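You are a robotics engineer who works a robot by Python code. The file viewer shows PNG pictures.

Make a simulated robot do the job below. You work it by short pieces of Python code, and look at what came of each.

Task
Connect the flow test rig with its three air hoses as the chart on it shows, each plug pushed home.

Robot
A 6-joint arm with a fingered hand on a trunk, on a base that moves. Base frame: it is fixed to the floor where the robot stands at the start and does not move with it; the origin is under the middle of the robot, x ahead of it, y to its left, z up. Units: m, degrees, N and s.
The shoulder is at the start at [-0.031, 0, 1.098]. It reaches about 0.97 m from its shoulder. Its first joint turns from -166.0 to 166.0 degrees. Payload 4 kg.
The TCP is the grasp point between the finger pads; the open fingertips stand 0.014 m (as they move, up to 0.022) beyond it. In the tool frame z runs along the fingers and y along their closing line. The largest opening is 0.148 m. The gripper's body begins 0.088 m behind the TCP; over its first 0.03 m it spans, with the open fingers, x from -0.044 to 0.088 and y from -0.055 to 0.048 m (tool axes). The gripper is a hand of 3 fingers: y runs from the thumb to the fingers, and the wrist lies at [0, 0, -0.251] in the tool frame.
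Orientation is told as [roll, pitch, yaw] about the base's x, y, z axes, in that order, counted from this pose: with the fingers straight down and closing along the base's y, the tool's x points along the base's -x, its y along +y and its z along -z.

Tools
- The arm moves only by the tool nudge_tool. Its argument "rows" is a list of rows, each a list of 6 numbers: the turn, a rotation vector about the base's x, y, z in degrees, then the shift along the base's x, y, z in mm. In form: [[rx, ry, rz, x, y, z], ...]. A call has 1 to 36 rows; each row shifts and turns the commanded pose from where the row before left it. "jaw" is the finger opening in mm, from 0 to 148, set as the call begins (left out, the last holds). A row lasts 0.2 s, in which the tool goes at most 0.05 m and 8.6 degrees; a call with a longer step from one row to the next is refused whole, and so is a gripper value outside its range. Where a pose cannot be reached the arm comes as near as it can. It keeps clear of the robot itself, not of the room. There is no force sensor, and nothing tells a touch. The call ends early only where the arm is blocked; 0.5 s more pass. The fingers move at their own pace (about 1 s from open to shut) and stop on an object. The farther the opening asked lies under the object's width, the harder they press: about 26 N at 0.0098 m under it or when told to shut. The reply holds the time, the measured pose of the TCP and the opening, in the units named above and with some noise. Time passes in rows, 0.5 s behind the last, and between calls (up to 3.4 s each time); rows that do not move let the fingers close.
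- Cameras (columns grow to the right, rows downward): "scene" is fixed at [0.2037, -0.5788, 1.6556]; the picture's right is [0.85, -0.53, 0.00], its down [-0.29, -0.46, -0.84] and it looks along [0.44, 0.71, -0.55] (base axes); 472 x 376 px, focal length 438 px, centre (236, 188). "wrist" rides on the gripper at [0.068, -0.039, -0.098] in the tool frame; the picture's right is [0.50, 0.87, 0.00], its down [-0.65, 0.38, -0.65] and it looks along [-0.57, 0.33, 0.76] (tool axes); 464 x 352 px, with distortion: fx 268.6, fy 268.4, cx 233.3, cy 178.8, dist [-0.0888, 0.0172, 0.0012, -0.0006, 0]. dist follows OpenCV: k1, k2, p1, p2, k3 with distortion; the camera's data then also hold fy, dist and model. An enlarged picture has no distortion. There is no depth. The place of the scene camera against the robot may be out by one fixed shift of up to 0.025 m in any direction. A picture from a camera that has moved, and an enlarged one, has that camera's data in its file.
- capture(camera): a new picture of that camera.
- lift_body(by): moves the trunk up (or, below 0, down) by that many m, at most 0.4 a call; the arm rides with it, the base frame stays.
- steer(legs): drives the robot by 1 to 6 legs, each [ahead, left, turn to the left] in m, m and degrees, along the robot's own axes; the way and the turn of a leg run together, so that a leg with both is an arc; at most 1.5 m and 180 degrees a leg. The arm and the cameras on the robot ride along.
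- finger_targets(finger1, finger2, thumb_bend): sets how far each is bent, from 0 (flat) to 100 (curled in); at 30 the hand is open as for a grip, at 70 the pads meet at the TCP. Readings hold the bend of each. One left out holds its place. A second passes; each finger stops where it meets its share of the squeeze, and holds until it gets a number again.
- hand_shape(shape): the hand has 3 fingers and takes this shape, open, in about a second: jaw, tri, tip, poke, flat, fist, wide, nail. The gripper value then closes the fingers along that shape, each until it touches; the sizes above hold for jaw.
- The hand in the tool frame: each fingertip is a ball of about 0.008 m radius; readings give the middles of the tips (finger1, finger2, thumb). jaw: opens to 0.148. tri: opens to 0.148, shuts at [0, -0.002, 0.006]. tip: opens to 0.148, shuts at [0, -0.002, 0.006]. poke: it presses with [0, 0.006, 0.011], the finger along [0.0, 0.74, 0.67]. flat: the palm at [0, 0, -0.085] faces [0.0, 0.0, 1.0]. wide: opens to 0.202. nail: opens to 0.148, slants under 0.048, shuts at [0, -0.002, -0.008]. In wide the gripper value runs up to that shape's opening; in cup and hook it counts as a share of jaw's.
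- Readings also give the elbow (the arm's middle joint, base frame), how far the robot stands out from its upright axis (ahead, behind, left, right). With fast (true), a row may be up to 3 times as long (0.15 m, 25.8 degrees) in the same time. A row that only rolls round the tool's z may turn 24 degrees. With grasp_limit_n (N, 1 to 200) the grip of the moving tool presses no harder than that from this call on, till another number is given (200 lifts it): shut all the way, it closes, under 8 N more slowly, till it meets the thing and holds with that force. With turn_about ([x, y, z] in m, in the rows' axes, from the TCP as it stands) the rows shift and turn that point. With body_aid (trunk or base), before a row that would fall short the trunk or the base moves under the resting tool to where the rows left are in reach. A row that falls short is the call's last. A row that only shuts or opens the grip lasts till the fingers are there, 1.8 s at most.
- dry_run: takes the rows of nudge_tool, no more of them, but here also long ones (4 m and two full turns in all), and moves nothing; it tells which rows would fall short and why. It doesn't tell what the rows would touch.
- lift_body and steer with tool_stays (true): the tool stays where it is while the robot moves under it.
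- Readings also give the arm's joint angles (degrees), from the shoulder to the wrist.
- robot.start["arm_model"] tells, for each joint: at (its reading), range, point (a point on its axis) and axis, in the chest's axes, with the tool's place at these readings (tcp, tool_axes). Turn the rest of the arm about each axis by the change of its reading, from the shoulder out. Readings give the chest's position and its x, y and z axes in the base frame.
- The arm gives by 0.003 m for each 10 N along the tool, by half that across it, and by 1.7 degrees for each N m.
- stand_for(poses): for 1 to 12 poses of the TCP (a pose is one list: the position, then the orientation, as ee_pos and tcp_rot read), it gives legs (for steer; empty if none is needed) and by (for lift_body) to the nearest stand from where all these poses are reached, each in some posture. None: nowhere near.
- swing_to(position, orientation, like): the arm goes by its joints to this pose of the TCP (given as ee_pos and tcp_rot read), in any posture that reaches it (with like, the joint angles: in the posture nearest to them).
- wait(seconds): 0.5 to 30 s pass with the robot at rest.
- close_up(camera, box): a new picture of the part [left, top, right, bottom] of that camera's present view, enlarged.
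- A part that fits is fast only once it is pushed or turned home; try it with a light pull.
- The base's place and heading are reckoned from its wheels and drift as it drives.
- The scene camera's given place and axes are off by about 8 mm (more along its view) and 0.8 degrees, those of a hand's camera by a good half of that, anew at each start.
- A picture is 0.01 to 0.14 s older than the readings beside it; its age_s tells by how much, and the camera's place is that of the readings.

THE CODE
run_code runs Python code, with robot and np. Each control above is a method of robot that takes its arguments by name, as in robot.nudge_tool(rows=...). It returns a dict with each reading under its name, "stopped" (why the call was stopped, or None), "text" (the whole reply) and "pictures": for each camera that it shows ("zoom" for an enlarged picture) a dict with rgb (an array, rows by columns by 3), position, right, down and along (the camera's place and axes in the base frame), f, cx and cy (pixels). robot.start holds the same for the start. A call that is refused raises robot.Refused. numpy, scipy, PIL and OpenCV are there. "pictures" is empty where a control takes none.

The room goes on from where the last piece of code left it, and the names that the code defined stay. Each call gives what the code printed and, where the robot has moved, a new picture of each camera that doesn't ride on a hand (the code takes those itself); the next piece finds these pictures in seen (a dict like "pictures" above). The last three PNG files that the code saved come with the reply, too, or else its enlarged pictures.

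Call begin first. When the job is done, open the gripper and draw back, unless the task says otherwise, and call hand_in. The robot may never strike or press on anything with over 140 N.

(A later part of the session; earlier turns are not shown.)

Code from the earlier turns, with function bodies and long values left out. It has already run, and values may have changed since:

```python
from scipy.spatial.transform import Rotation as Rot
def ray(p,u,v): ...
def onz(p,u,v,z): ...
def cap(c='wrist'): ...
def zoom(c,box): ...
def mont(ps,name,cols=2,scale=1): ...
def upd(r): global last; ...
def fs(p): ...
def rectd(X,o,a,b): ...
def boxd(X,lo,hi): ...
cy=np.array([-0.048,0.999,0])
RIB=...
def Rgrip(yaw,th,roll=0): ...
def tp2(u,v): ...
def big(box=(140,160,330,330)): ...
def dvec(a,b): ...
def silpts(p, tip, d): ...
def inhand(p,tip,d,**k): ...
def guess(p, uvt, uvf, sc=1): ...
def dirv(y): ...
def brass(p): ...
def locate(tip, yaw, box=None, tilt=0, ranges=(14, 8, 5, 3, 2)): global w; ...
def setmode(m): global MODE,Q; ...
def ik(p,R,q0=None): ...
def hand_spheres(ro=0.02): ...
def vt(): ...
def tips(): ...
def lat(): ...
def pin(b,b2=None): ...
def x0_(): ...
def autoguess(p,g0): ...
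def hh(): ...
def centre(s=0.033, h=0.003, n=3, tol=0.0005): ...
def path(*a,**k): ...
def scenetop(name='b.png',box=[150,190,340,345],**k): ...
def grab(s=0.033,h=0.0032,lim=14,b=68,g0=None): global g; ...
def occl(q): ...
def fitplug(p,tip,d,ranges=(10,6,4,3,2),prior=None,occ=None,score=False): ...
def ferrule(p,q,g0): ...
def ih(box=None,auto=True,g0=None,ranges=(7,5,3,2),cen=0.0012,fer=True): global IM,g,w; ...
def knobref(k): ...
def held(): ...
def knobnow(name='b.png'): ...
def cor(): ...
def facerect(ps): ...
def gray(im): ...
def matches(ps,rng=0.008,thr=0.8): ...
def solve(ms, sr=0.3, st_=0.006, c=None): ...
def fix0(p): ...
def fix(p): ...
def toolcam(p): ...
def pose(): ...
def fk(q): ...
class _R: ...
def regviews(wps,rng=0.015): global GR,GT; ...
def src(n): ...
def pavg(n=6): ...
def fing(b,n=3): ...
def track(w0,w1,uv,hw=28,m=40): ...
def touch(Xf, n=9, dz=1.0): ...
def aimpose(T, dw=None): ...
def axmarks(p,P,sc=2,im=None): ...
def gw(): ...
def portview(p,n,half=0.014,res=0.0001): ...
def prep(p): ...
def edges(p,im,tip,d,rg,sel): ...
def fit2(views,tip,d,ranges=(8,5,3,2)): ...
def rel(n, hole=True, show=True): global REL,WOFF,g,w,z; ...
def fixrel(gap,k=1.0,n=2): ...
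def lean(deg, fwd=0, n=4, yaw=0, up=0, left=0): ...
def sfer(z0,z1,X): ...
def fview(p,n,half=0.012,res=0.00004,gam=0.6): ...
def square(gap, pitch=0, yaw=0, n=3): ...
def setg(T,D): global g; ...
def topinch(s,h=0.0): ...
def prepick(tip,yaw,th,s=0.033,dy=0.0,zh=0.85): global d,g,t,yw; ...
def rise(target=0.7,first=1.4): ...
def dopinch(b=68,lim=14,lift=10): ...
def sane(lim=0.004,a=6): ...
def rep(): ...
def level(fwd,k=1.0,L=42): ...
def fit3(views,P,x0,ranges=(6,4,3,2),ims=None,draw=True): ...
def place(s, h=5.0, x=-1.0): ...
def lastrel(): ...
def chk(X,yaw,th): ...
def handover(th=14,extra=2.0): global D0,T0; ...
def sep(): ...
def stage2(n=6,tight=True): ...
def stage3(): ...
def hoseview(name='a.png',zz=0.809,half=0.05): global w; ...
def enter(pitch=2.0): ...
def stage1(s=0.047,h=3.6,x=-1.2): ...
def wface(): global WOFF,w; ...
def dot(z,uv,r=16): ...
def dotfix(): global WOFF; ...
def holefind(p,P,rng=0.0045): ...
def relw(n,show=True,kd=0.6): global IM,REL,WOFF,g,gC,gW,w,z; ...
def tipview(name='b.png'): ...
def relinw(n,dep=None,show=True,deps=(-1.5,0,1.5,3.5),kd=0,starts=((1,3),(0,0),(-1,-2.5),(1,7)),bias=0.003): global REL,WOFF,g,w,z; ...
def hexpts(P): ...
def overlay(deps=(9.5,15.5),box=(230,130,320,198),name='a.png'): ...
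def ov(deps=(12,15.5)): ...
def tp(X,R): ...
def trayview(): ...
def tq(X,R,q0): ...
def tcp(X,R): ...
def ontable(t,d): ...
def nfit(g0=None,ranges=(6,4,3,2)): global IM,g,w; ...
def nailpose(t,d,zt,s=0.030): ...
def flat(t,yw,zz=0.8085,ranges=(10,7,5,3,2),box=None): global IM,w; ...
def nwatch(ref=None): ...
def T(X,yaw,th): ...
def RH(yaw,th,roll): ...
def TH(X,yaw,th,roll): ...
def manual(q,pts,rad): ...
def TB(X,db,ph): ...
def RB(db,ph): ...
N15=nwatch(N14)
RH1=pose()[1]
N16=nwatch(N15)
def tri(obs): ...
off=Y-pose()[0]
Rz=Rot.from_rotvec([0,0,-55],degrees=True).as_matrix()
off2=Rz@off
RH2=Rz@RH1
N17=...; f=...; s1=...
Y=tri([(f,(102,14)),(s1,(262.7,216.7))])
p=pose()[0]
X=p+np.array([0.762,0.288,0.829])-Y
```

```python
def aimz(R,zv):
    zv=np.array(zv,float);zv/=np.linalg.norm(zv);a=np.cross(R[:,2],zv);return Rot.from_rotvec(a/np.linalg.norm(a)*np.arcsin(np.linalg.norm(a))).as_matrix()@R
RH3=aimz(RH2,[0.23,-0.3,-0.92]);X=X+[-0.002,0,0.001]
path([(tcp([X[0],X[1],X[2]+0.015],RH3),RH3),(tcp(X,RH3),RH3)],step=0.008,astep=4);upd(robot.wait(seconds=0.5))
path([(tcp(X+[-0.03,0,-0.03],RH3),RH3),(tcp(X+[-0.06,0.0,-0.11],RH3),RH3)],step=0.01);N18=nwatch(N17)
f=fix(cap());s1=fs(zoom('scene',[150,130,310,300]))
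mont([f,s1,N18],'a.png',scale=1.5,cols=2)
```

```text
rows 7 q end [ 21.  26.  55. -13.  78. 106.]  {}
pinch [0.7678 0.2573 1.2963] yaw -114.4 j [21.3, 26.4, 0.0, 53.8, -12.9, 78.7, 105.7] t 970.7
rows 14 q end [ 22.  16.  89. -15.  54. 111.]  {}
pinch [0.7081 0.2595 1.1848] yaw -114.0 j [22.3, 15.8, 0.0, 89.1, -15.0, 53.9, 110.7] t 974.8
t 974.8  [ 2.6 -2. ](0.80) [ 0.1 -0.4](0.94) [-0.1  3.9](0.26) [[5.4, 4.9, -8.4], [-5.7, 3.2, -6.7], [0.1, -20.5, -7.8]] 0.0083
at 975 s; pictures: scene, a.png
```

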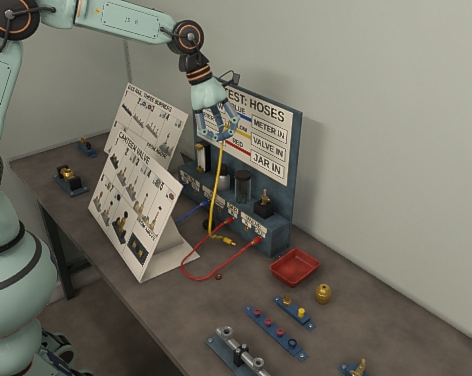

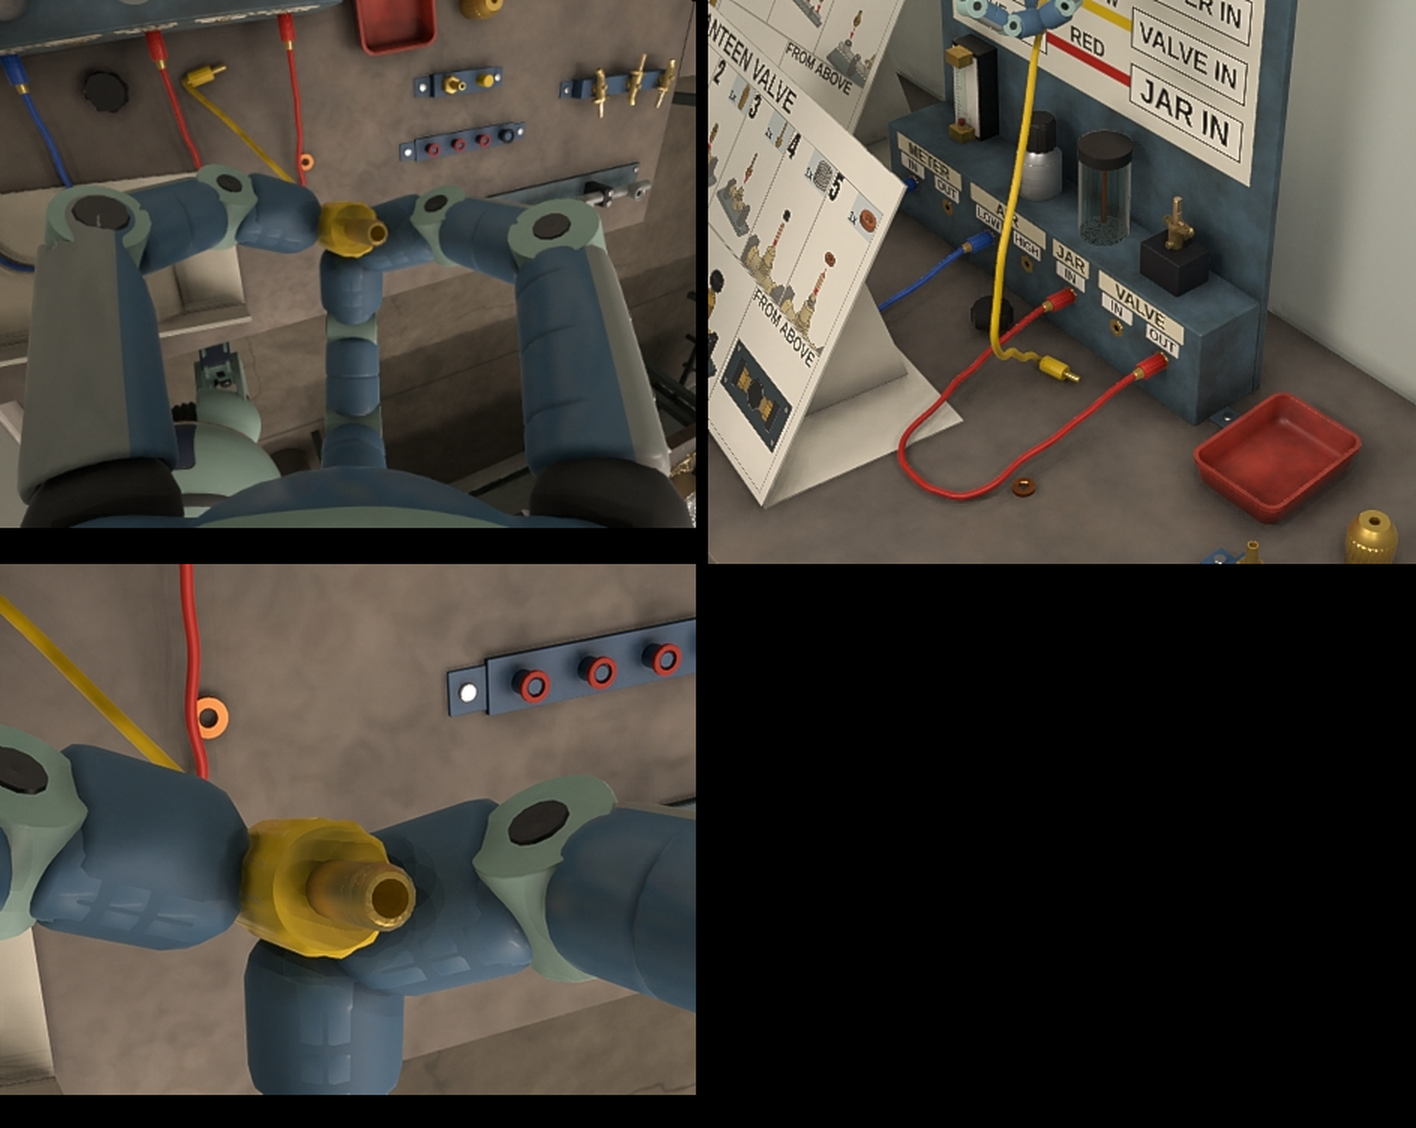

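```python
RH4=aimz(RH3,[0.28,-0.15,-0.95])
Is=[]
for X in ([0.62,0.235,1.19],[0.57,0.215,1.19],[0.54,0.205,1.18]):
    path([(tcp(X,RH4),RH4)],step=0.012);Is.append(fs(zoom('scene',[160,190,280,290])))
N19=nwatch(N18);mont(Is+[N19],'a.png',scale=1.5)
```

```text
rows 9 q end [ 35.   5. 104.   3.  49.  88.]  {}
pinch [0.6186 0.2262 1.1833] yaw -114.5 j [35.3, 5.0, 0.0, 103.6, 2.5, 49.3, 88.2] t 977.2
rows 5 q end [ 41.  -0. 111.   6.  48.  80.]  {}
pinch [0.5657 0.2038 1.1842] yaw -114.4 j [41.6, -0.3, 0.0, 110.5, 5.7, 47.6, 80.2] t 978.8
rows 3 q end [ 45.  -2. 115.   8.  46.  75.]  {}
pinch [0.5389 0.197  1.1755] yaw -114.4 j [44.8, -2.5, 0.0, 115.0, 7.7, 45.7, 75.6] t 979.9
t 979.9  [ 0.  -0.9](0.68) [-0.   0.8](0.98) [0.2 3.7](0.92) [[5.5, 6.0, -8.2], [-5.7, 3.2, -6.7], [1.0, -19.0, -7.7]] 0.0082
at 980 s; pictures: scene, a.png
```

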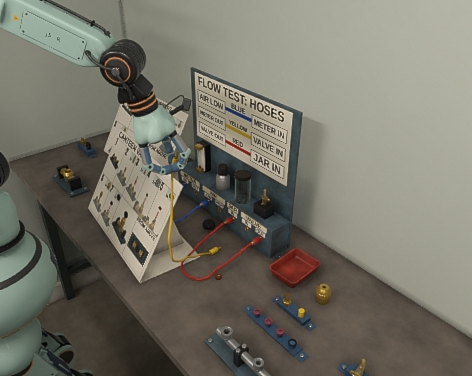

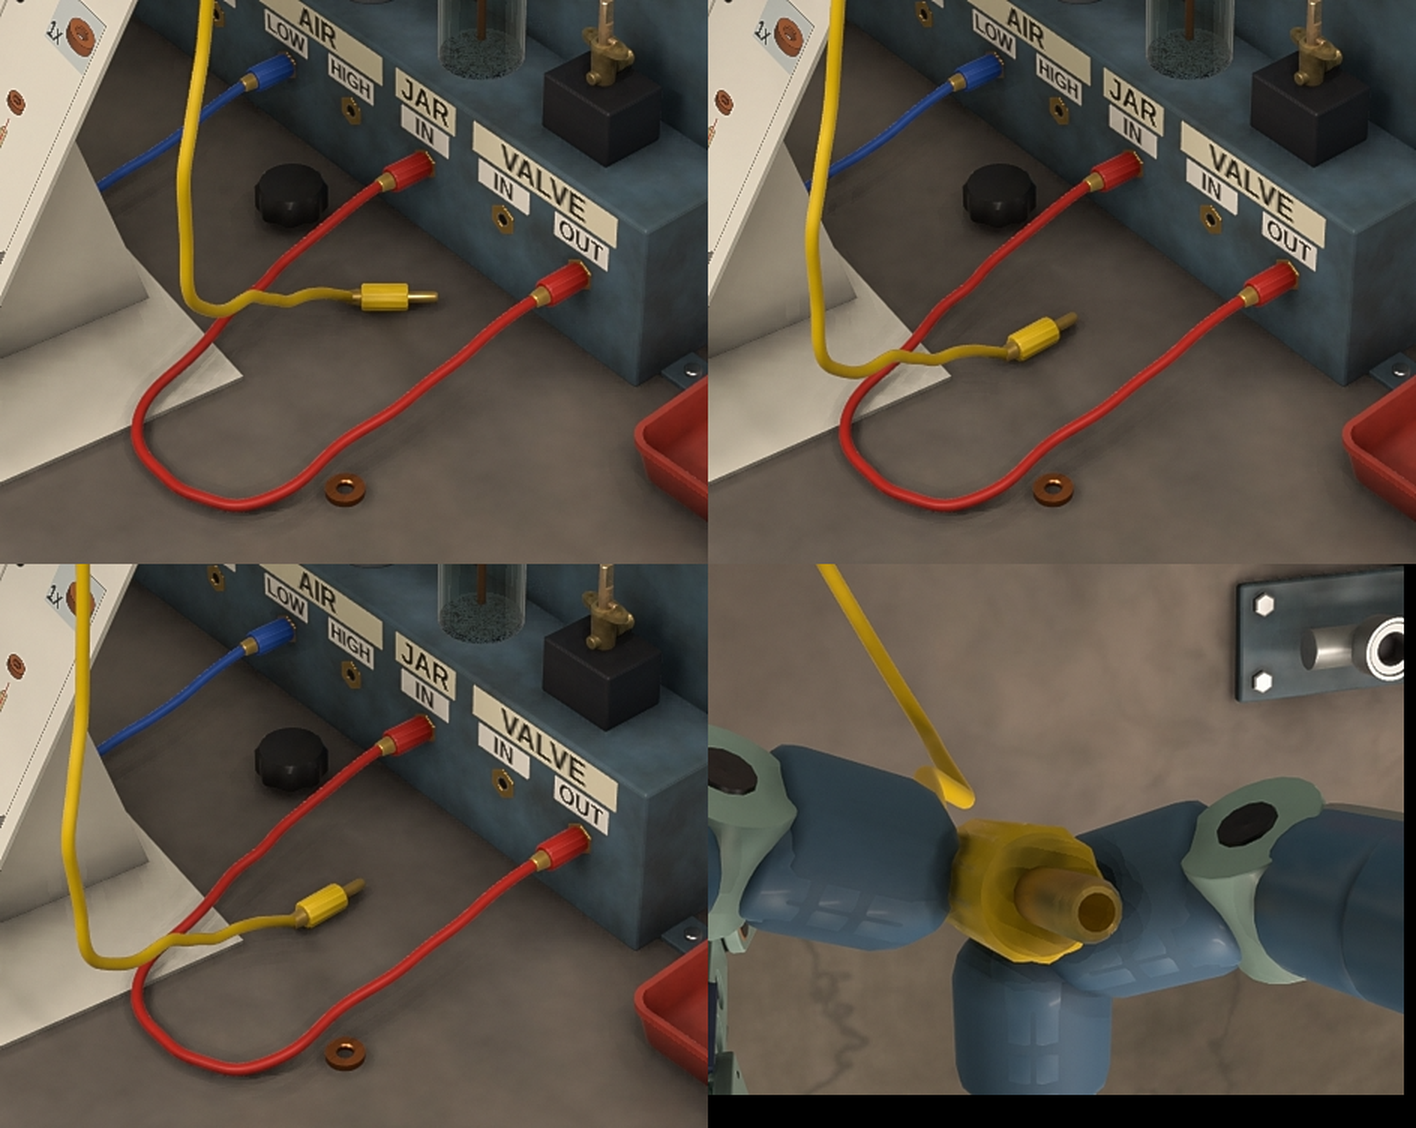

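```python
RH5=aimz(Rgrip(-85,0),[0.15,-0.05,-0.99])
Is=[]
for X,R in (([0.63,0.25,1.20],RH4),([0.675,0.37,1.19],RH5),([0.69,0.49,1.15],RH5)):
    path([(tcp(X,R),R)],step=0.014,astep=5);Is.append(fs(zoom('scene',[130,120,330,300])))
N20=nwatch(N19);mont(Is+[N20],'a.png',scale=1.5)
```

```text
rows 8 q end [ 33.   5. 102.   1.  51.  92.]  {}
pinch [0.628  0.2396 1.1935] yaw -114.5 j [33.0, 4.8, 0.0, 102.1, 1.6, 50.5, 91.1] t 982.2
rows 10 q end [18. 12. 91. -0. 63. 77.]  {}
pinch [0.6772 0.3605 1.1856] yaw -84.5 j [18.0, 12.0, 0.0, 91.4, 0.2, 63.1, 76.6] t 984.7
rows 10 q end [ 3. 15. 93. -4. 59. 94.]  {}
pinch [0.6905 0.4822 1.1445] yaw -84.6 j [2.9, 15.1, 0.0, 93.6, -4.4, 57.8, 93.8] t 987.1
t 987.1  [-5.1 -3.1](0.45) [-0.7 -2. ](0.82) [ 1.5 -2.9](0.52) [[5.5, 6.0, -8.2], [-5.7, 3.2, -6.7], [-0.2, -20.1, -7.7]] 0.0082
at 987 s; pictures: scene, a.png
```

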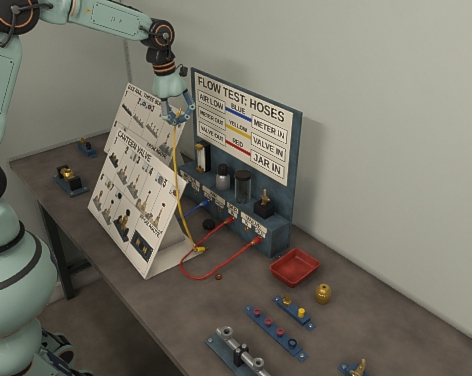

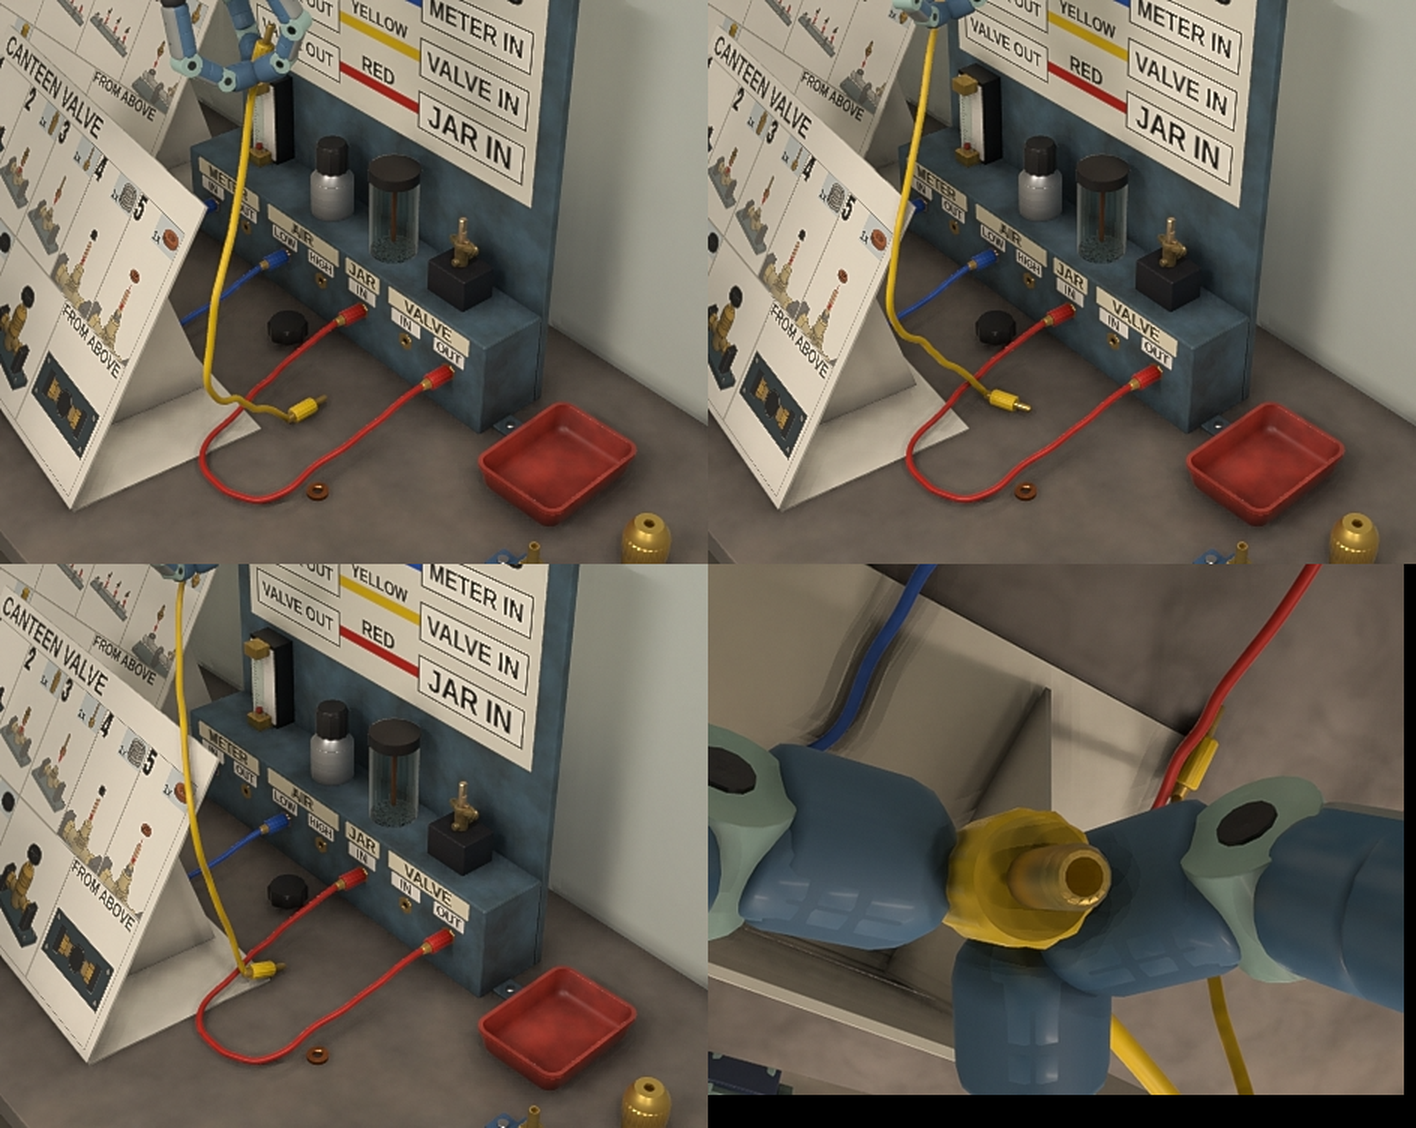

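```python
Is=[]
for X,R in (([0.67,0.38,1.18],RH5),([0.665,0.27,1.19],RH5)):
    path([(tcp(X,R),R)],step=0.014,astep=5);Is.append(fs(zoom('scene',[130,120,330,300])))
N21=nwatch(N20);f=fix(cap());mont(Is+[N21,f],'a.png',scale=1.5)
```

```text
rows 9 q end [17. 11. 94. -0. 61. 78.]  {}
pinch [0.6709 0.3689 1.1743] yaw -84.9 j [16.9, 11.4, 0.0, 93.9, -0.4, 61.0, 78.3] t 989.7
rows 8 q end [30. 14. 89.  3. 64. 64.]  {}
pinch [0.6686 0.2611 1.1846] yaw -84.9 j [30.1, 14.6, 0.0, 88.2, 3.2, 63.9, 63.9] t 991.6
t 991.6  [4.3 2.5](0.36) [0.2 1.2](0.92) [-0.1  1.9](0.30) [[5.5, 6.0, -8.2], [-5.7, 3.2, -6.7], [-0.2, -20.1, -7.7]] 0.0082
at 992 s; pictures: scene, a.png
```

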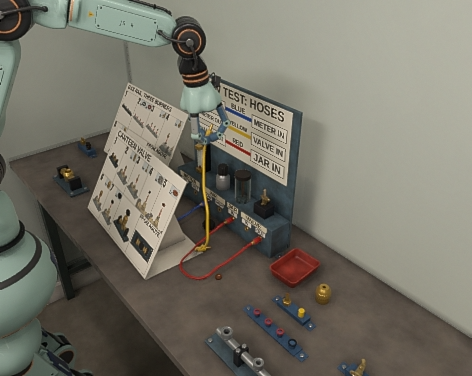

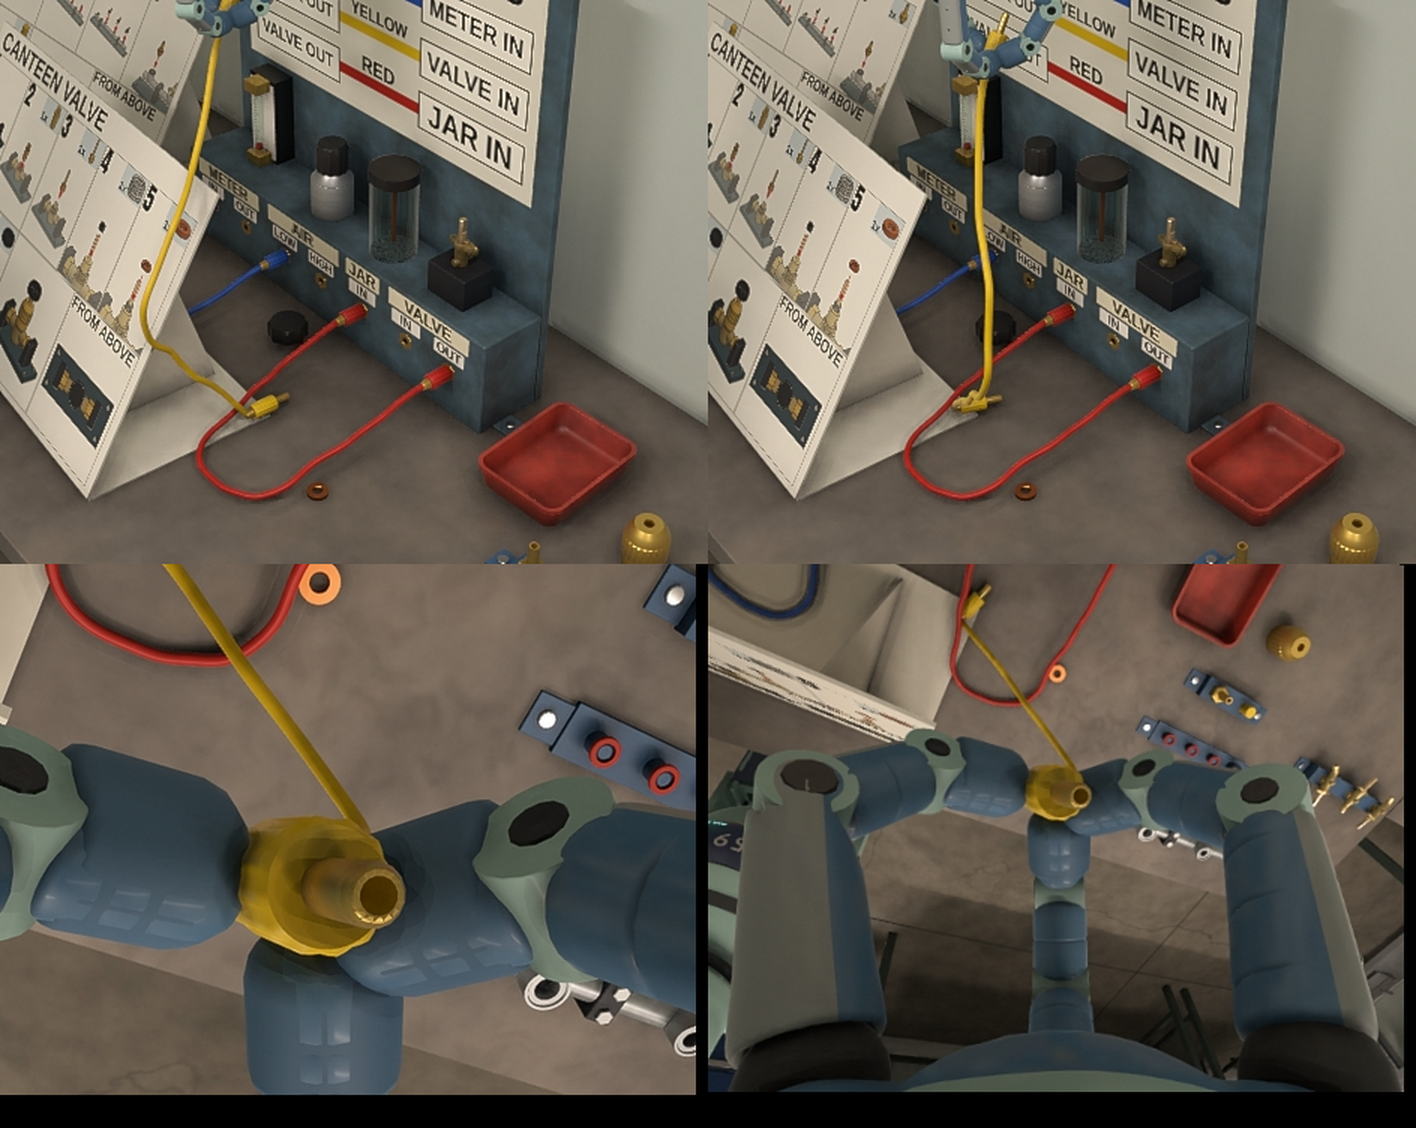

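```python
RH6=aimz(Rgrip(-75,0),[0.33,-0.08,-0.94])
Is=[]
for X,R in (([0.685,0.25,1.27],RH6),([0.70,0.26,1.38],RH6)):
    path([(tcp(X,R),R)],step=0.012,astep=5);Is.append(fs(zoom('scene',[130,60,330,300])))
upd(robot.wait(seconds=0.7))
N22=nwatch(N21);f=fix(cap());mont(Is+[N22,f],'a.png',scale=1.5)
```

```text
rows 8 q end [33. 10. 83.  7. 63. 50.]  {}
pinch [0.6887 0.2417 1.2689] yaw -73.0 j [33.1, 10.2, 0.0, 83.2, 6.7, 63.1, 49.6] t 993.9
rows 10 q end [32. 15. 58.  5. 83. 54.]  {}
pinch [0.703  0.2503 1.373 ] yaw -73.4 j [31.9, 14.8, 0.0, 58.7, 5.3, 82.7, 53.7] t 996.7
t 997.6  [0.7 3.5](0.40) [0.2 0.5](0.97) [  0.1 -14.4](0.53) [[5.5, 6.0, -8.2], [-5.7, 3.2, -6.7], [-0.2, -20.1, -7.7]] 0.0082
at 998 s; pictures: scene, a.png
```

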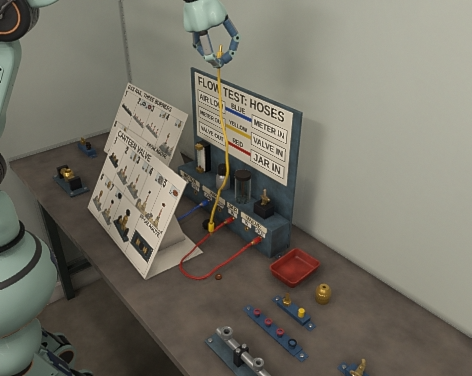

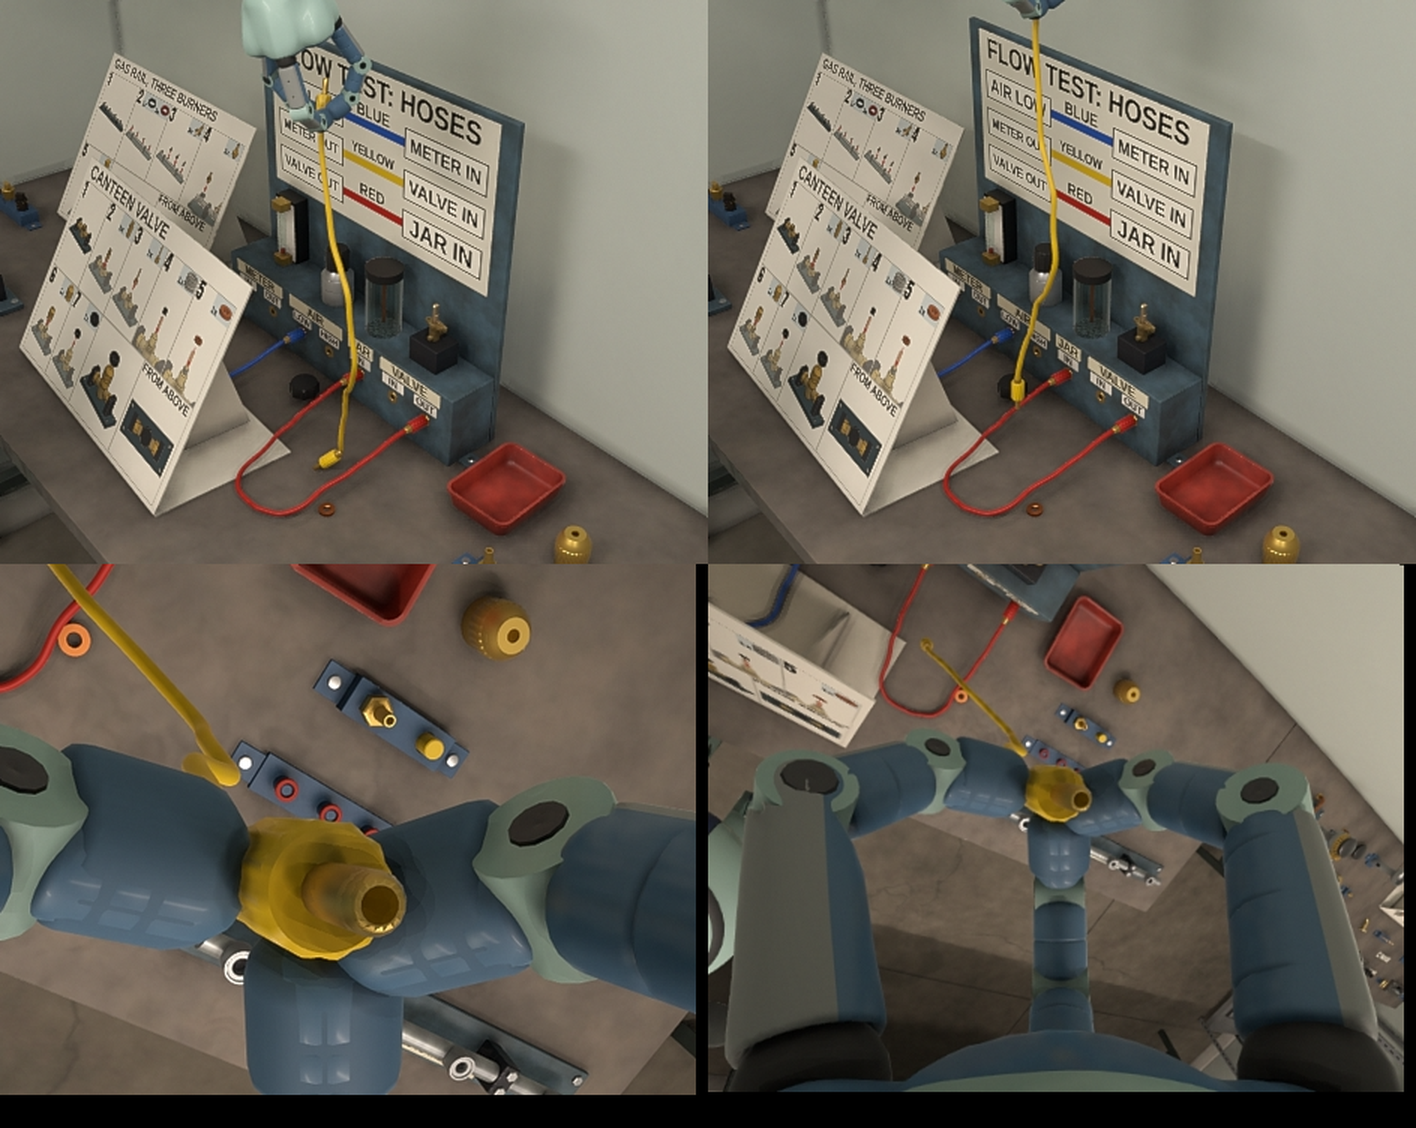

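```python
RH7=aimz(Rgrip(-135,0),[0.33,-0.1,-0.94])
path([(tcp([0.755,0.275,1.325],RH7),RH7)],step=0.008,astep=5);upd(robot.wait(seconds=1.0))
N23=nwatch(N22);f=fix(cap());s1=fs(zoom('scene',[150,130,310,300]))
mont([f,s1,N23],'a.png',scale=1.5,cols=2)
```

```text
rows 12 q end [ 27.  21.  58.   2.  76. 118.]  {}
pinch [0.7527 0.2698 1.3191] yaw -137.0 j [27.1, 21.2, 0.0, 57.7, 2.6, 76.5, 118.3] t 1002.8
t 1003.9  [-1.1  3.3](0.43) [-0.3 -0.1](0.89) [0.2 3.5](0.51) [[5.5, 6.0, -8.2], [-5.7, 3.2, -6.7], [-0.2, -20.1, -7.7]] 0.0082
at 1004 s; pictures: scene, a.png
```

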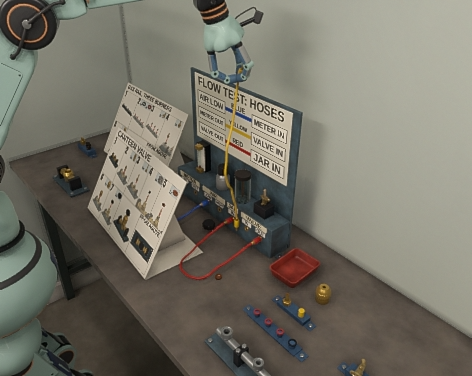

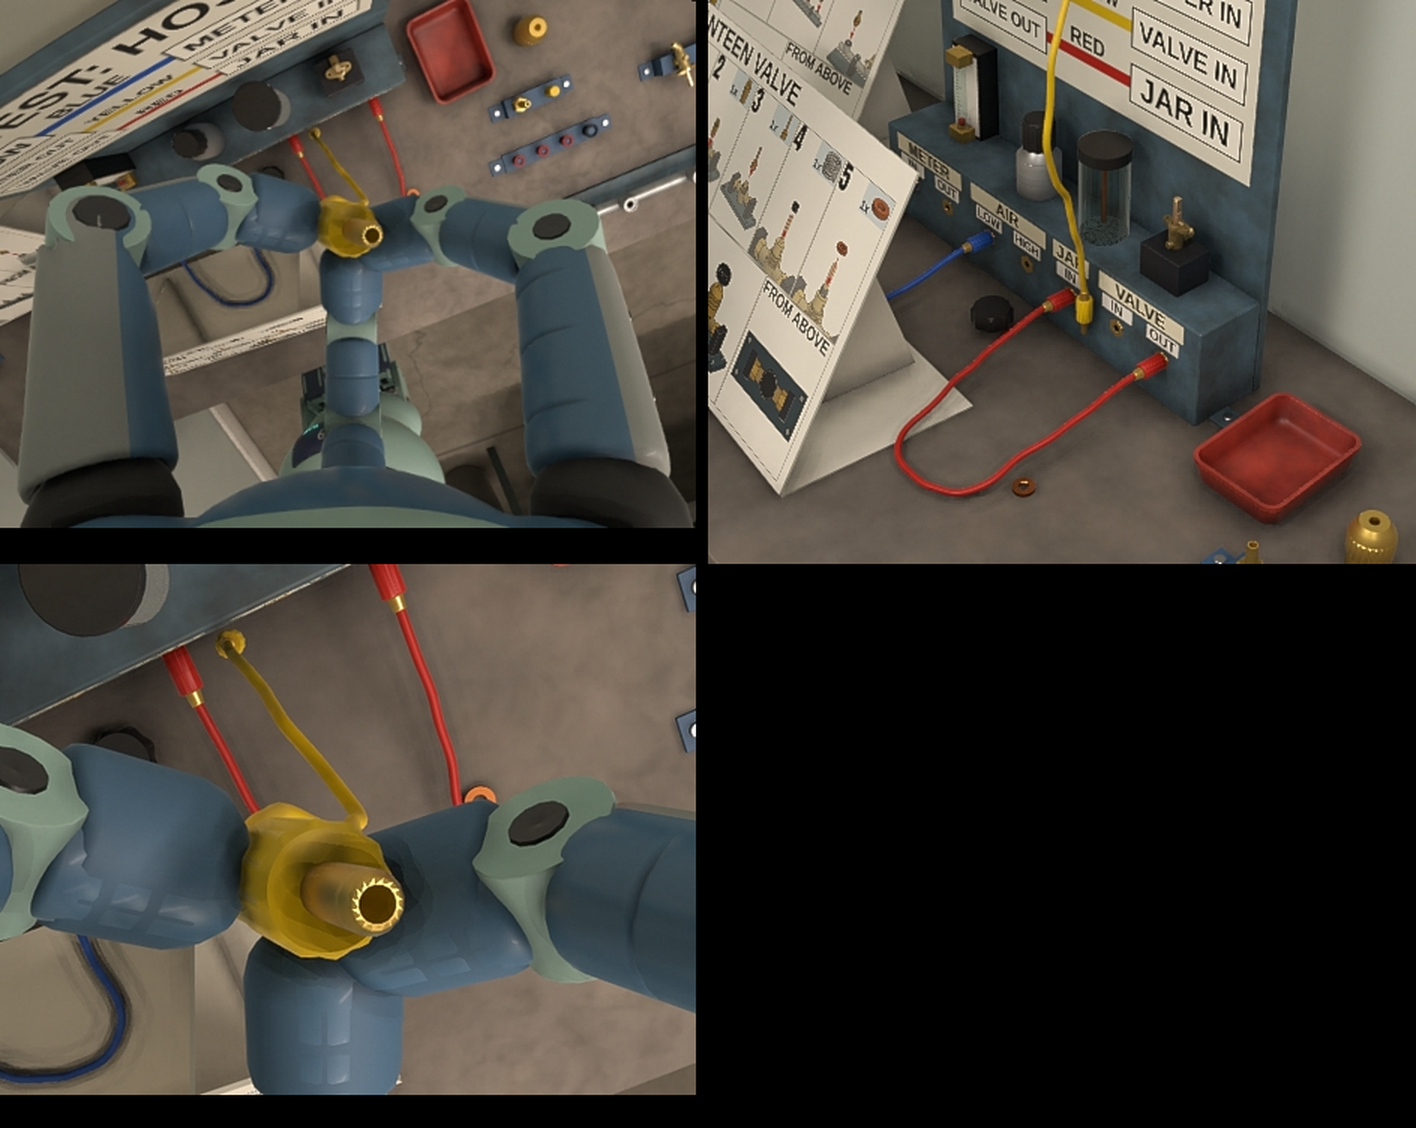

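```python
Y=tri([(f,(210,88.7)),(s1,(250.7,206))]);print(Y);p=pose()[0]
X=p+np.array([0.774,0.292,0.828])-Y;print(X)
assert abs(Y[2]-0.86)<0.025
path([(tcp([X[0],X[1],p[2]],RH7),RH7),(tcp(X,RH7),RH7)],step=0.007)
Is=[]
for D in ([-0.04,-0.005,-0.012],[-0.09,-0.012,-0.045],[-0.13,-0.018,-0.09]):
    path([(tcp(X+D,RH7),RH7)],step=0.009);Is.append(fs(zoom('scene',[160,160,300,290])))
mont(Is+[fix(cap())],'a.png',scale=1.5)
```

```text
[0.7815 0.3216 0.8568]
[0.7488 0.2472 1.2977]
rows 10 q end [ 30.  21.  63.   4.  72. 115.]  {}
pinch [0.7438 0.238  1.2906] yaw -136.5 j [30.2, 20.6, 0.0, 63.7, 3.6, 71.3, 114.6] t 1006.2
rows 5 q end [ 32.  14.  75.   5.  66. 112.]  {}
pinch [0.704  0.2364 1.2788] yaw -136.6 j [32.2, 14.0, 0.0, 75.5, 4.6, 66.1, 112.2] t 1007.9
rows 7 q end [ 36.   7.  90.   7.  58. 107.]  {}
pinch [0.6556 0.2278 1.2451] yaw -136.3 j [35.9, 7.5, 0.0, 90.2, 7.5, 58.3, 106.4] t 1010.0
rows 7 q end [ 38.   4. 103.   9.  50. 102.]  {}
pinch [0.6151 0.2225 1.1998] yaw -136.5 j [38.5, 3.7, 0.0, 102.7, 9.2, 50.3, 102.3] t 1012.2
at 1012 s; pictures: scene, a.png
```

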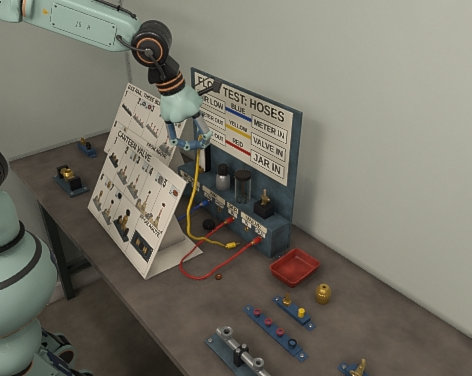

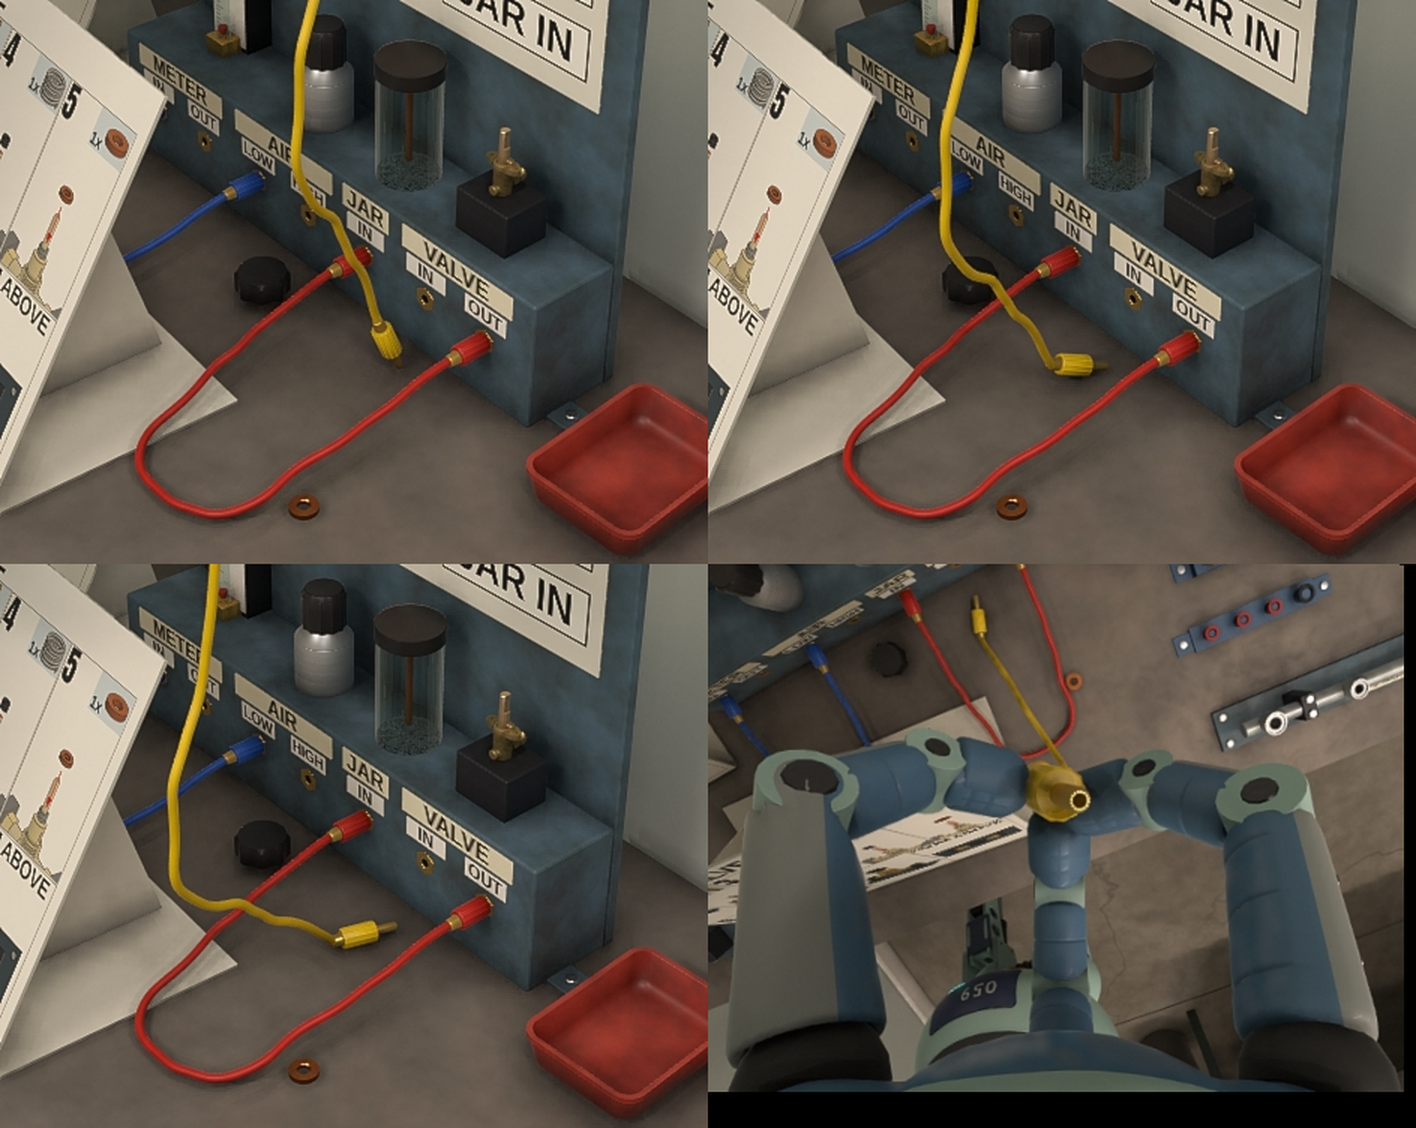

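```python
def cp(px,py,z): return onz(s1,(px-708)/1.5,py/1.5,z)
old=[cp(765,505,0.8),cp(909,181,1.062),cp(963,420,0.802)];new=[cp(782,496,0.8),cp(923,168,1.062),cp(972,406,0.802)]
print(np.array(old),np.array(new)-np.array(old))
print(RIB.min(0),RIB.max(0),cy)
Is=[]
for X in ([0.615,0.185,1.14],[0.66,0.185,1.05]):
    path([(tcp(X,RH7),RH7)],step=0.012);Is.append(fs(zoom('scene',[130,140,300,310])))
N24=nwatch(N23);mont(Is+[N24,fix(cap())],'a.png',scale=1.5)
```

```text
[[0.4556 0.2959 0.8   ]
 [0.6065 0.3047 1.062 ]
 [0.6424 0.3016 0.802 ]] [[0.0158 0.0025 0.    ]
 [0.0178 0.0115 0.    ]
 [0.0155 0.0123 0.    ]]
[0.438 0.375 0.8  ] [0.63   0.6328 1.02  ] [-0.048  0.999  0.   ]
rows 7 q end [ 43.  10. 107.  14.  41.  93.]  {}
pinch [0.6114 0.1767 1.1331] yaw -136.5 j [43.7, 10.2, 0.0, 106.4, 13.9, 41.4, 92.8] t 1014.0
rows 9 q end [ 40.  22. 106.  15.  30.  94.]  {}
pinch [0.6549 0.177  1.0416] yaw -136.5 j [39.5, 21.5, 0.0, 105.9, 14.1, 29.6, 94.7] t 1016.2
t 1016.2  [ 1.9 -3.7](0.57) [-1.2  1. ](0.71) [0.2 5.1](0.76) [[5.5, 6.0, -8.2], [-5.7, 3.2, -6.7], [0.5, -18.7, -7.7]] 0.0082
at 1016 s; pictures: scene, a.png
```

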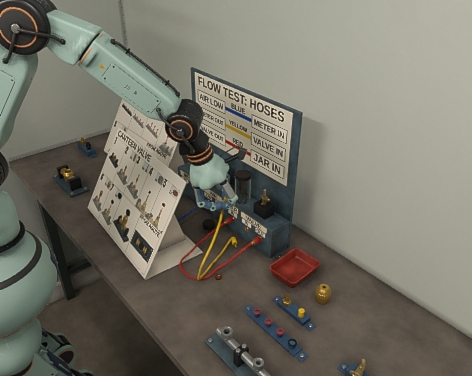

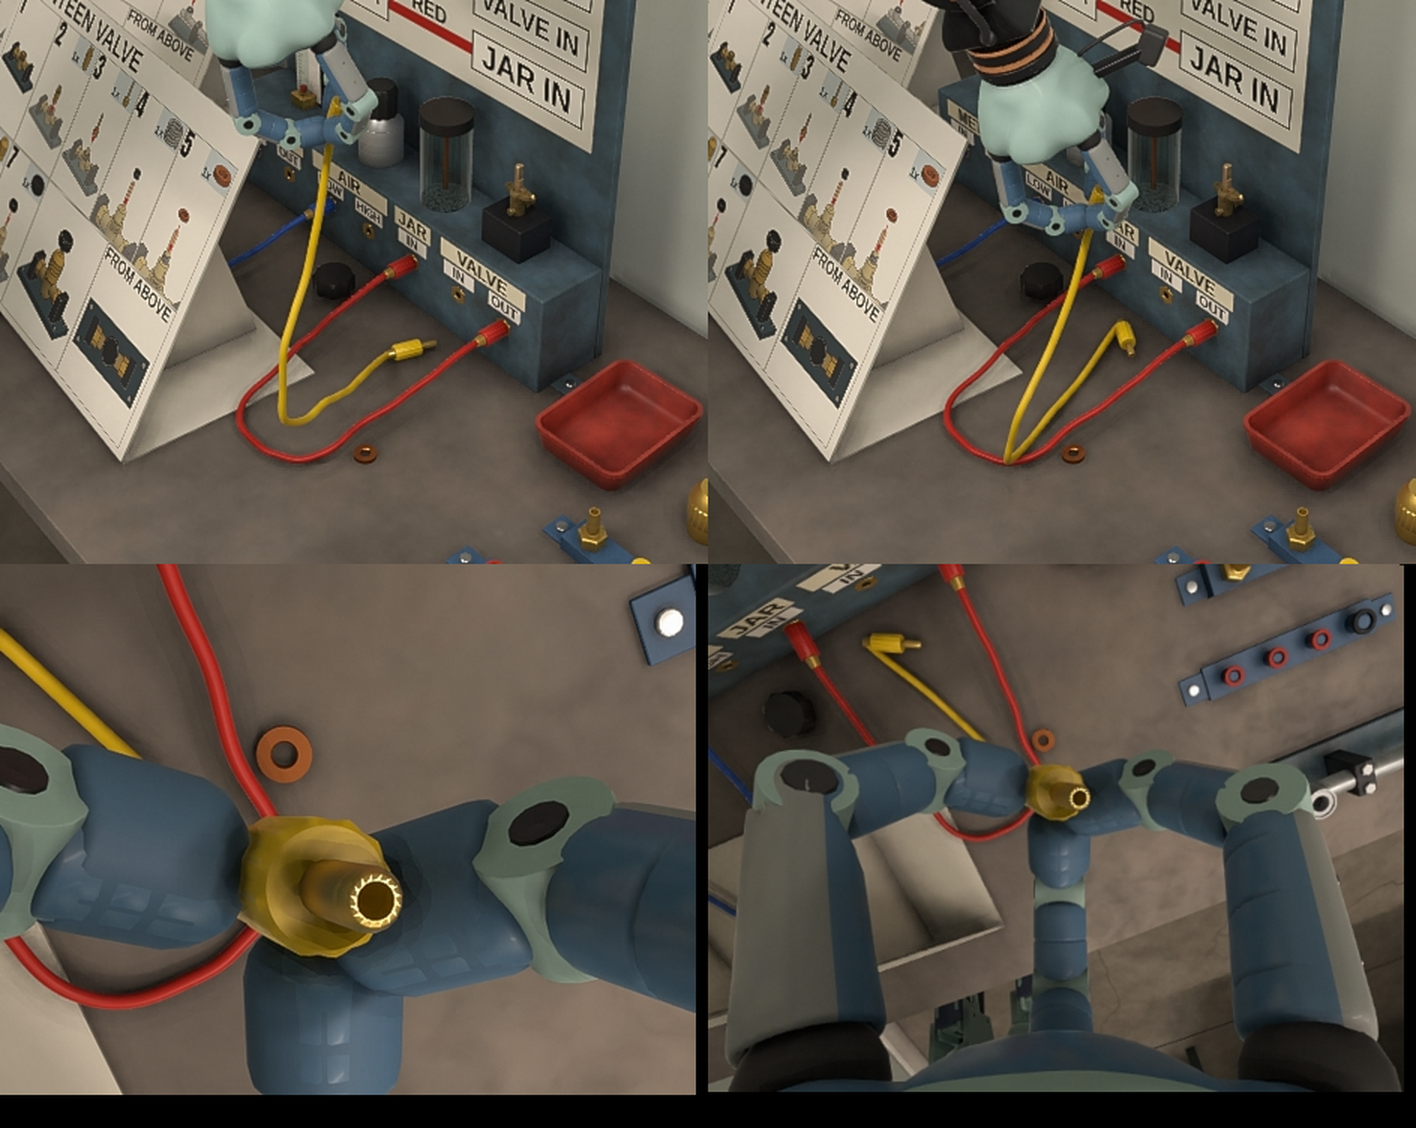

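```python
DC=np.array([0.0165,0.009,0])
def setcard(dc,rot=0):
    global CD,RIB,RIB0
    if 'RIB0' not in globals(): RIB0=RIB.copy()
    CD=np.array(dc,float);RIB=RIB0+CD
def obst(X):
    return {'card':rectd(X,np.array([0.4524,0.2933,0.8])+CD,np.array([0.150,0.008,0.262]),0.415*cy)-0.002,
     'rib':np.linalg.norm(RIB-X,axis=1).min()-0.002,
     'card2':rectd(X,np.array([0.6712,0.677,0.8]),np.array([0.145,0.026,0.263]),0.415*np.array([-0.17,0.985,0]))-0.002,
     'rigbox':boxd(X,[0,-0.146,0.7],[0.1,0.322,0.906]),'shelf':boxd(X,[0.018,-0.11,0.7],[0.1,0.28,1.02]),'panel':boxd(X,[0.072,-0.146,0.7],[0.1,0.322,1.30]),
     'table':X[2]-0.7995}
setcard(DC)
RH8=aimz(Rgrip(-110,0),[0.1,-0.12,-0.98])
Is=[]
for X in ([0.615,0.16,1.04],[0.585,0.145,1.01]):
    path([(tcp(X,RH8),RH8)],step=0.010,astep=5);Is.append(fs(zoom('scene',[150,180,300,320])))
mont(Is,'a.png',scale=1.5)
```

```text
rows 6 q end [ 41.  24. 101.   1.  43.  79.]  {}
pinch [0.613  0.1519 1.0372] yaw -109.8 j [41.1, 24.1, 0.0, 100.7, 0.7, 43.1, 78.6] t 1017.8
rows 5 q end [ 44.  25. 106.   2.  37.  75.]  {}
pinch [0.5812 0.1346 1.0037] yaw -109.9 j [44.5, 24.9, 0.0, 106.2, 2.0, 36.9, 74.3] t 1019.2
at 1019 s; pictures: scene, a.png
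```

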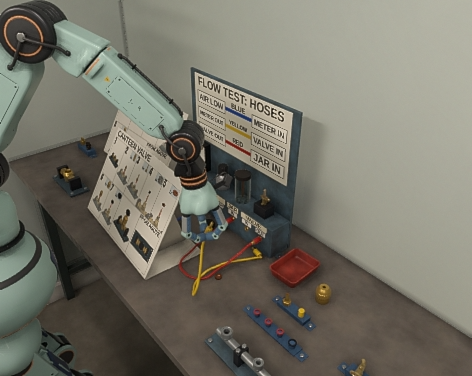

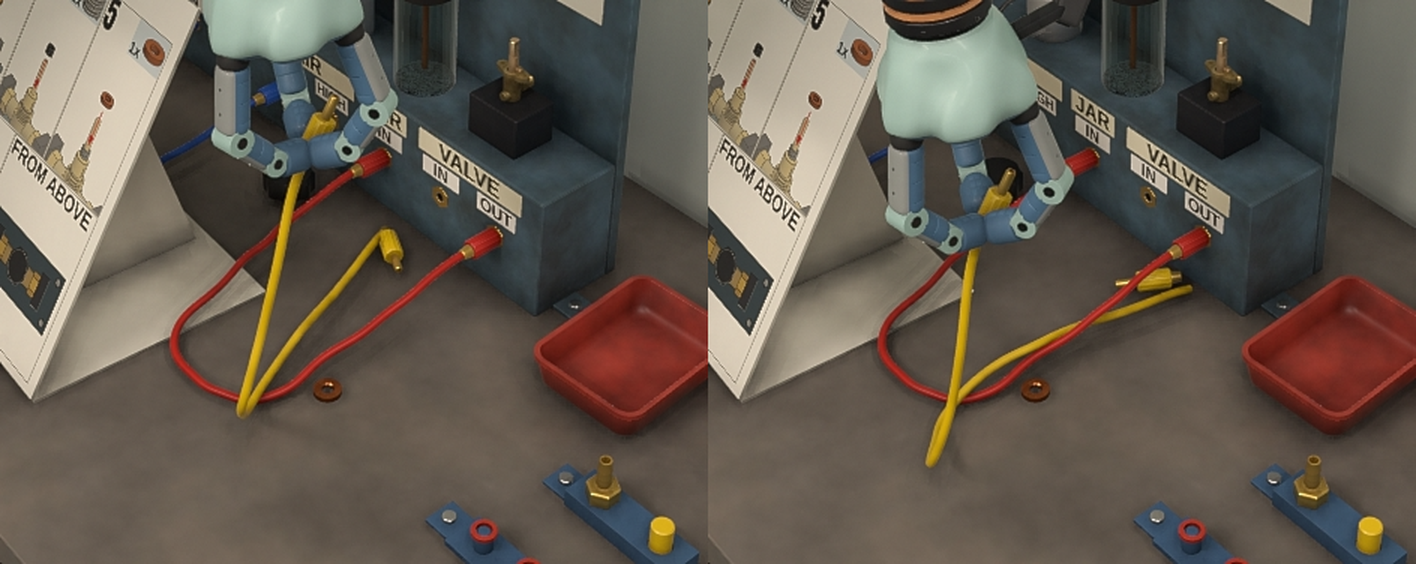

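```python
Is=[]
for X in ([0.595,0.185,1.04],[0.585,0.21,1.08]):
    path([(tcp(X,RH8),RH8)],step=0.010,astep=5);Is.append(fs(zoom('scene',[150,180,300,320])))
mont(Is+[fix(cap())],'a.png',scale=1.5)
```

```text
rows 6 q end [ 40.  20. 107.   0.  40.  80.]  {}
pinch [0.5929 0.176  1.0367] yaw -109.5 j [39.6, 20.1, 0.0, 107.7, 0.1, 39.5, 80.1] t 1021.1
rows 5 q end [ 38.  14. 109.  -0.  45.  83.]  {}
pinch [0.5818 0.2013 1.0732] yaw -109.5 j [37.7, 14.1, 0.0, 109.4, -0.4, 44.2, 82.4] t 1022.4
at 1023 s; pictures: scene, a.png
```

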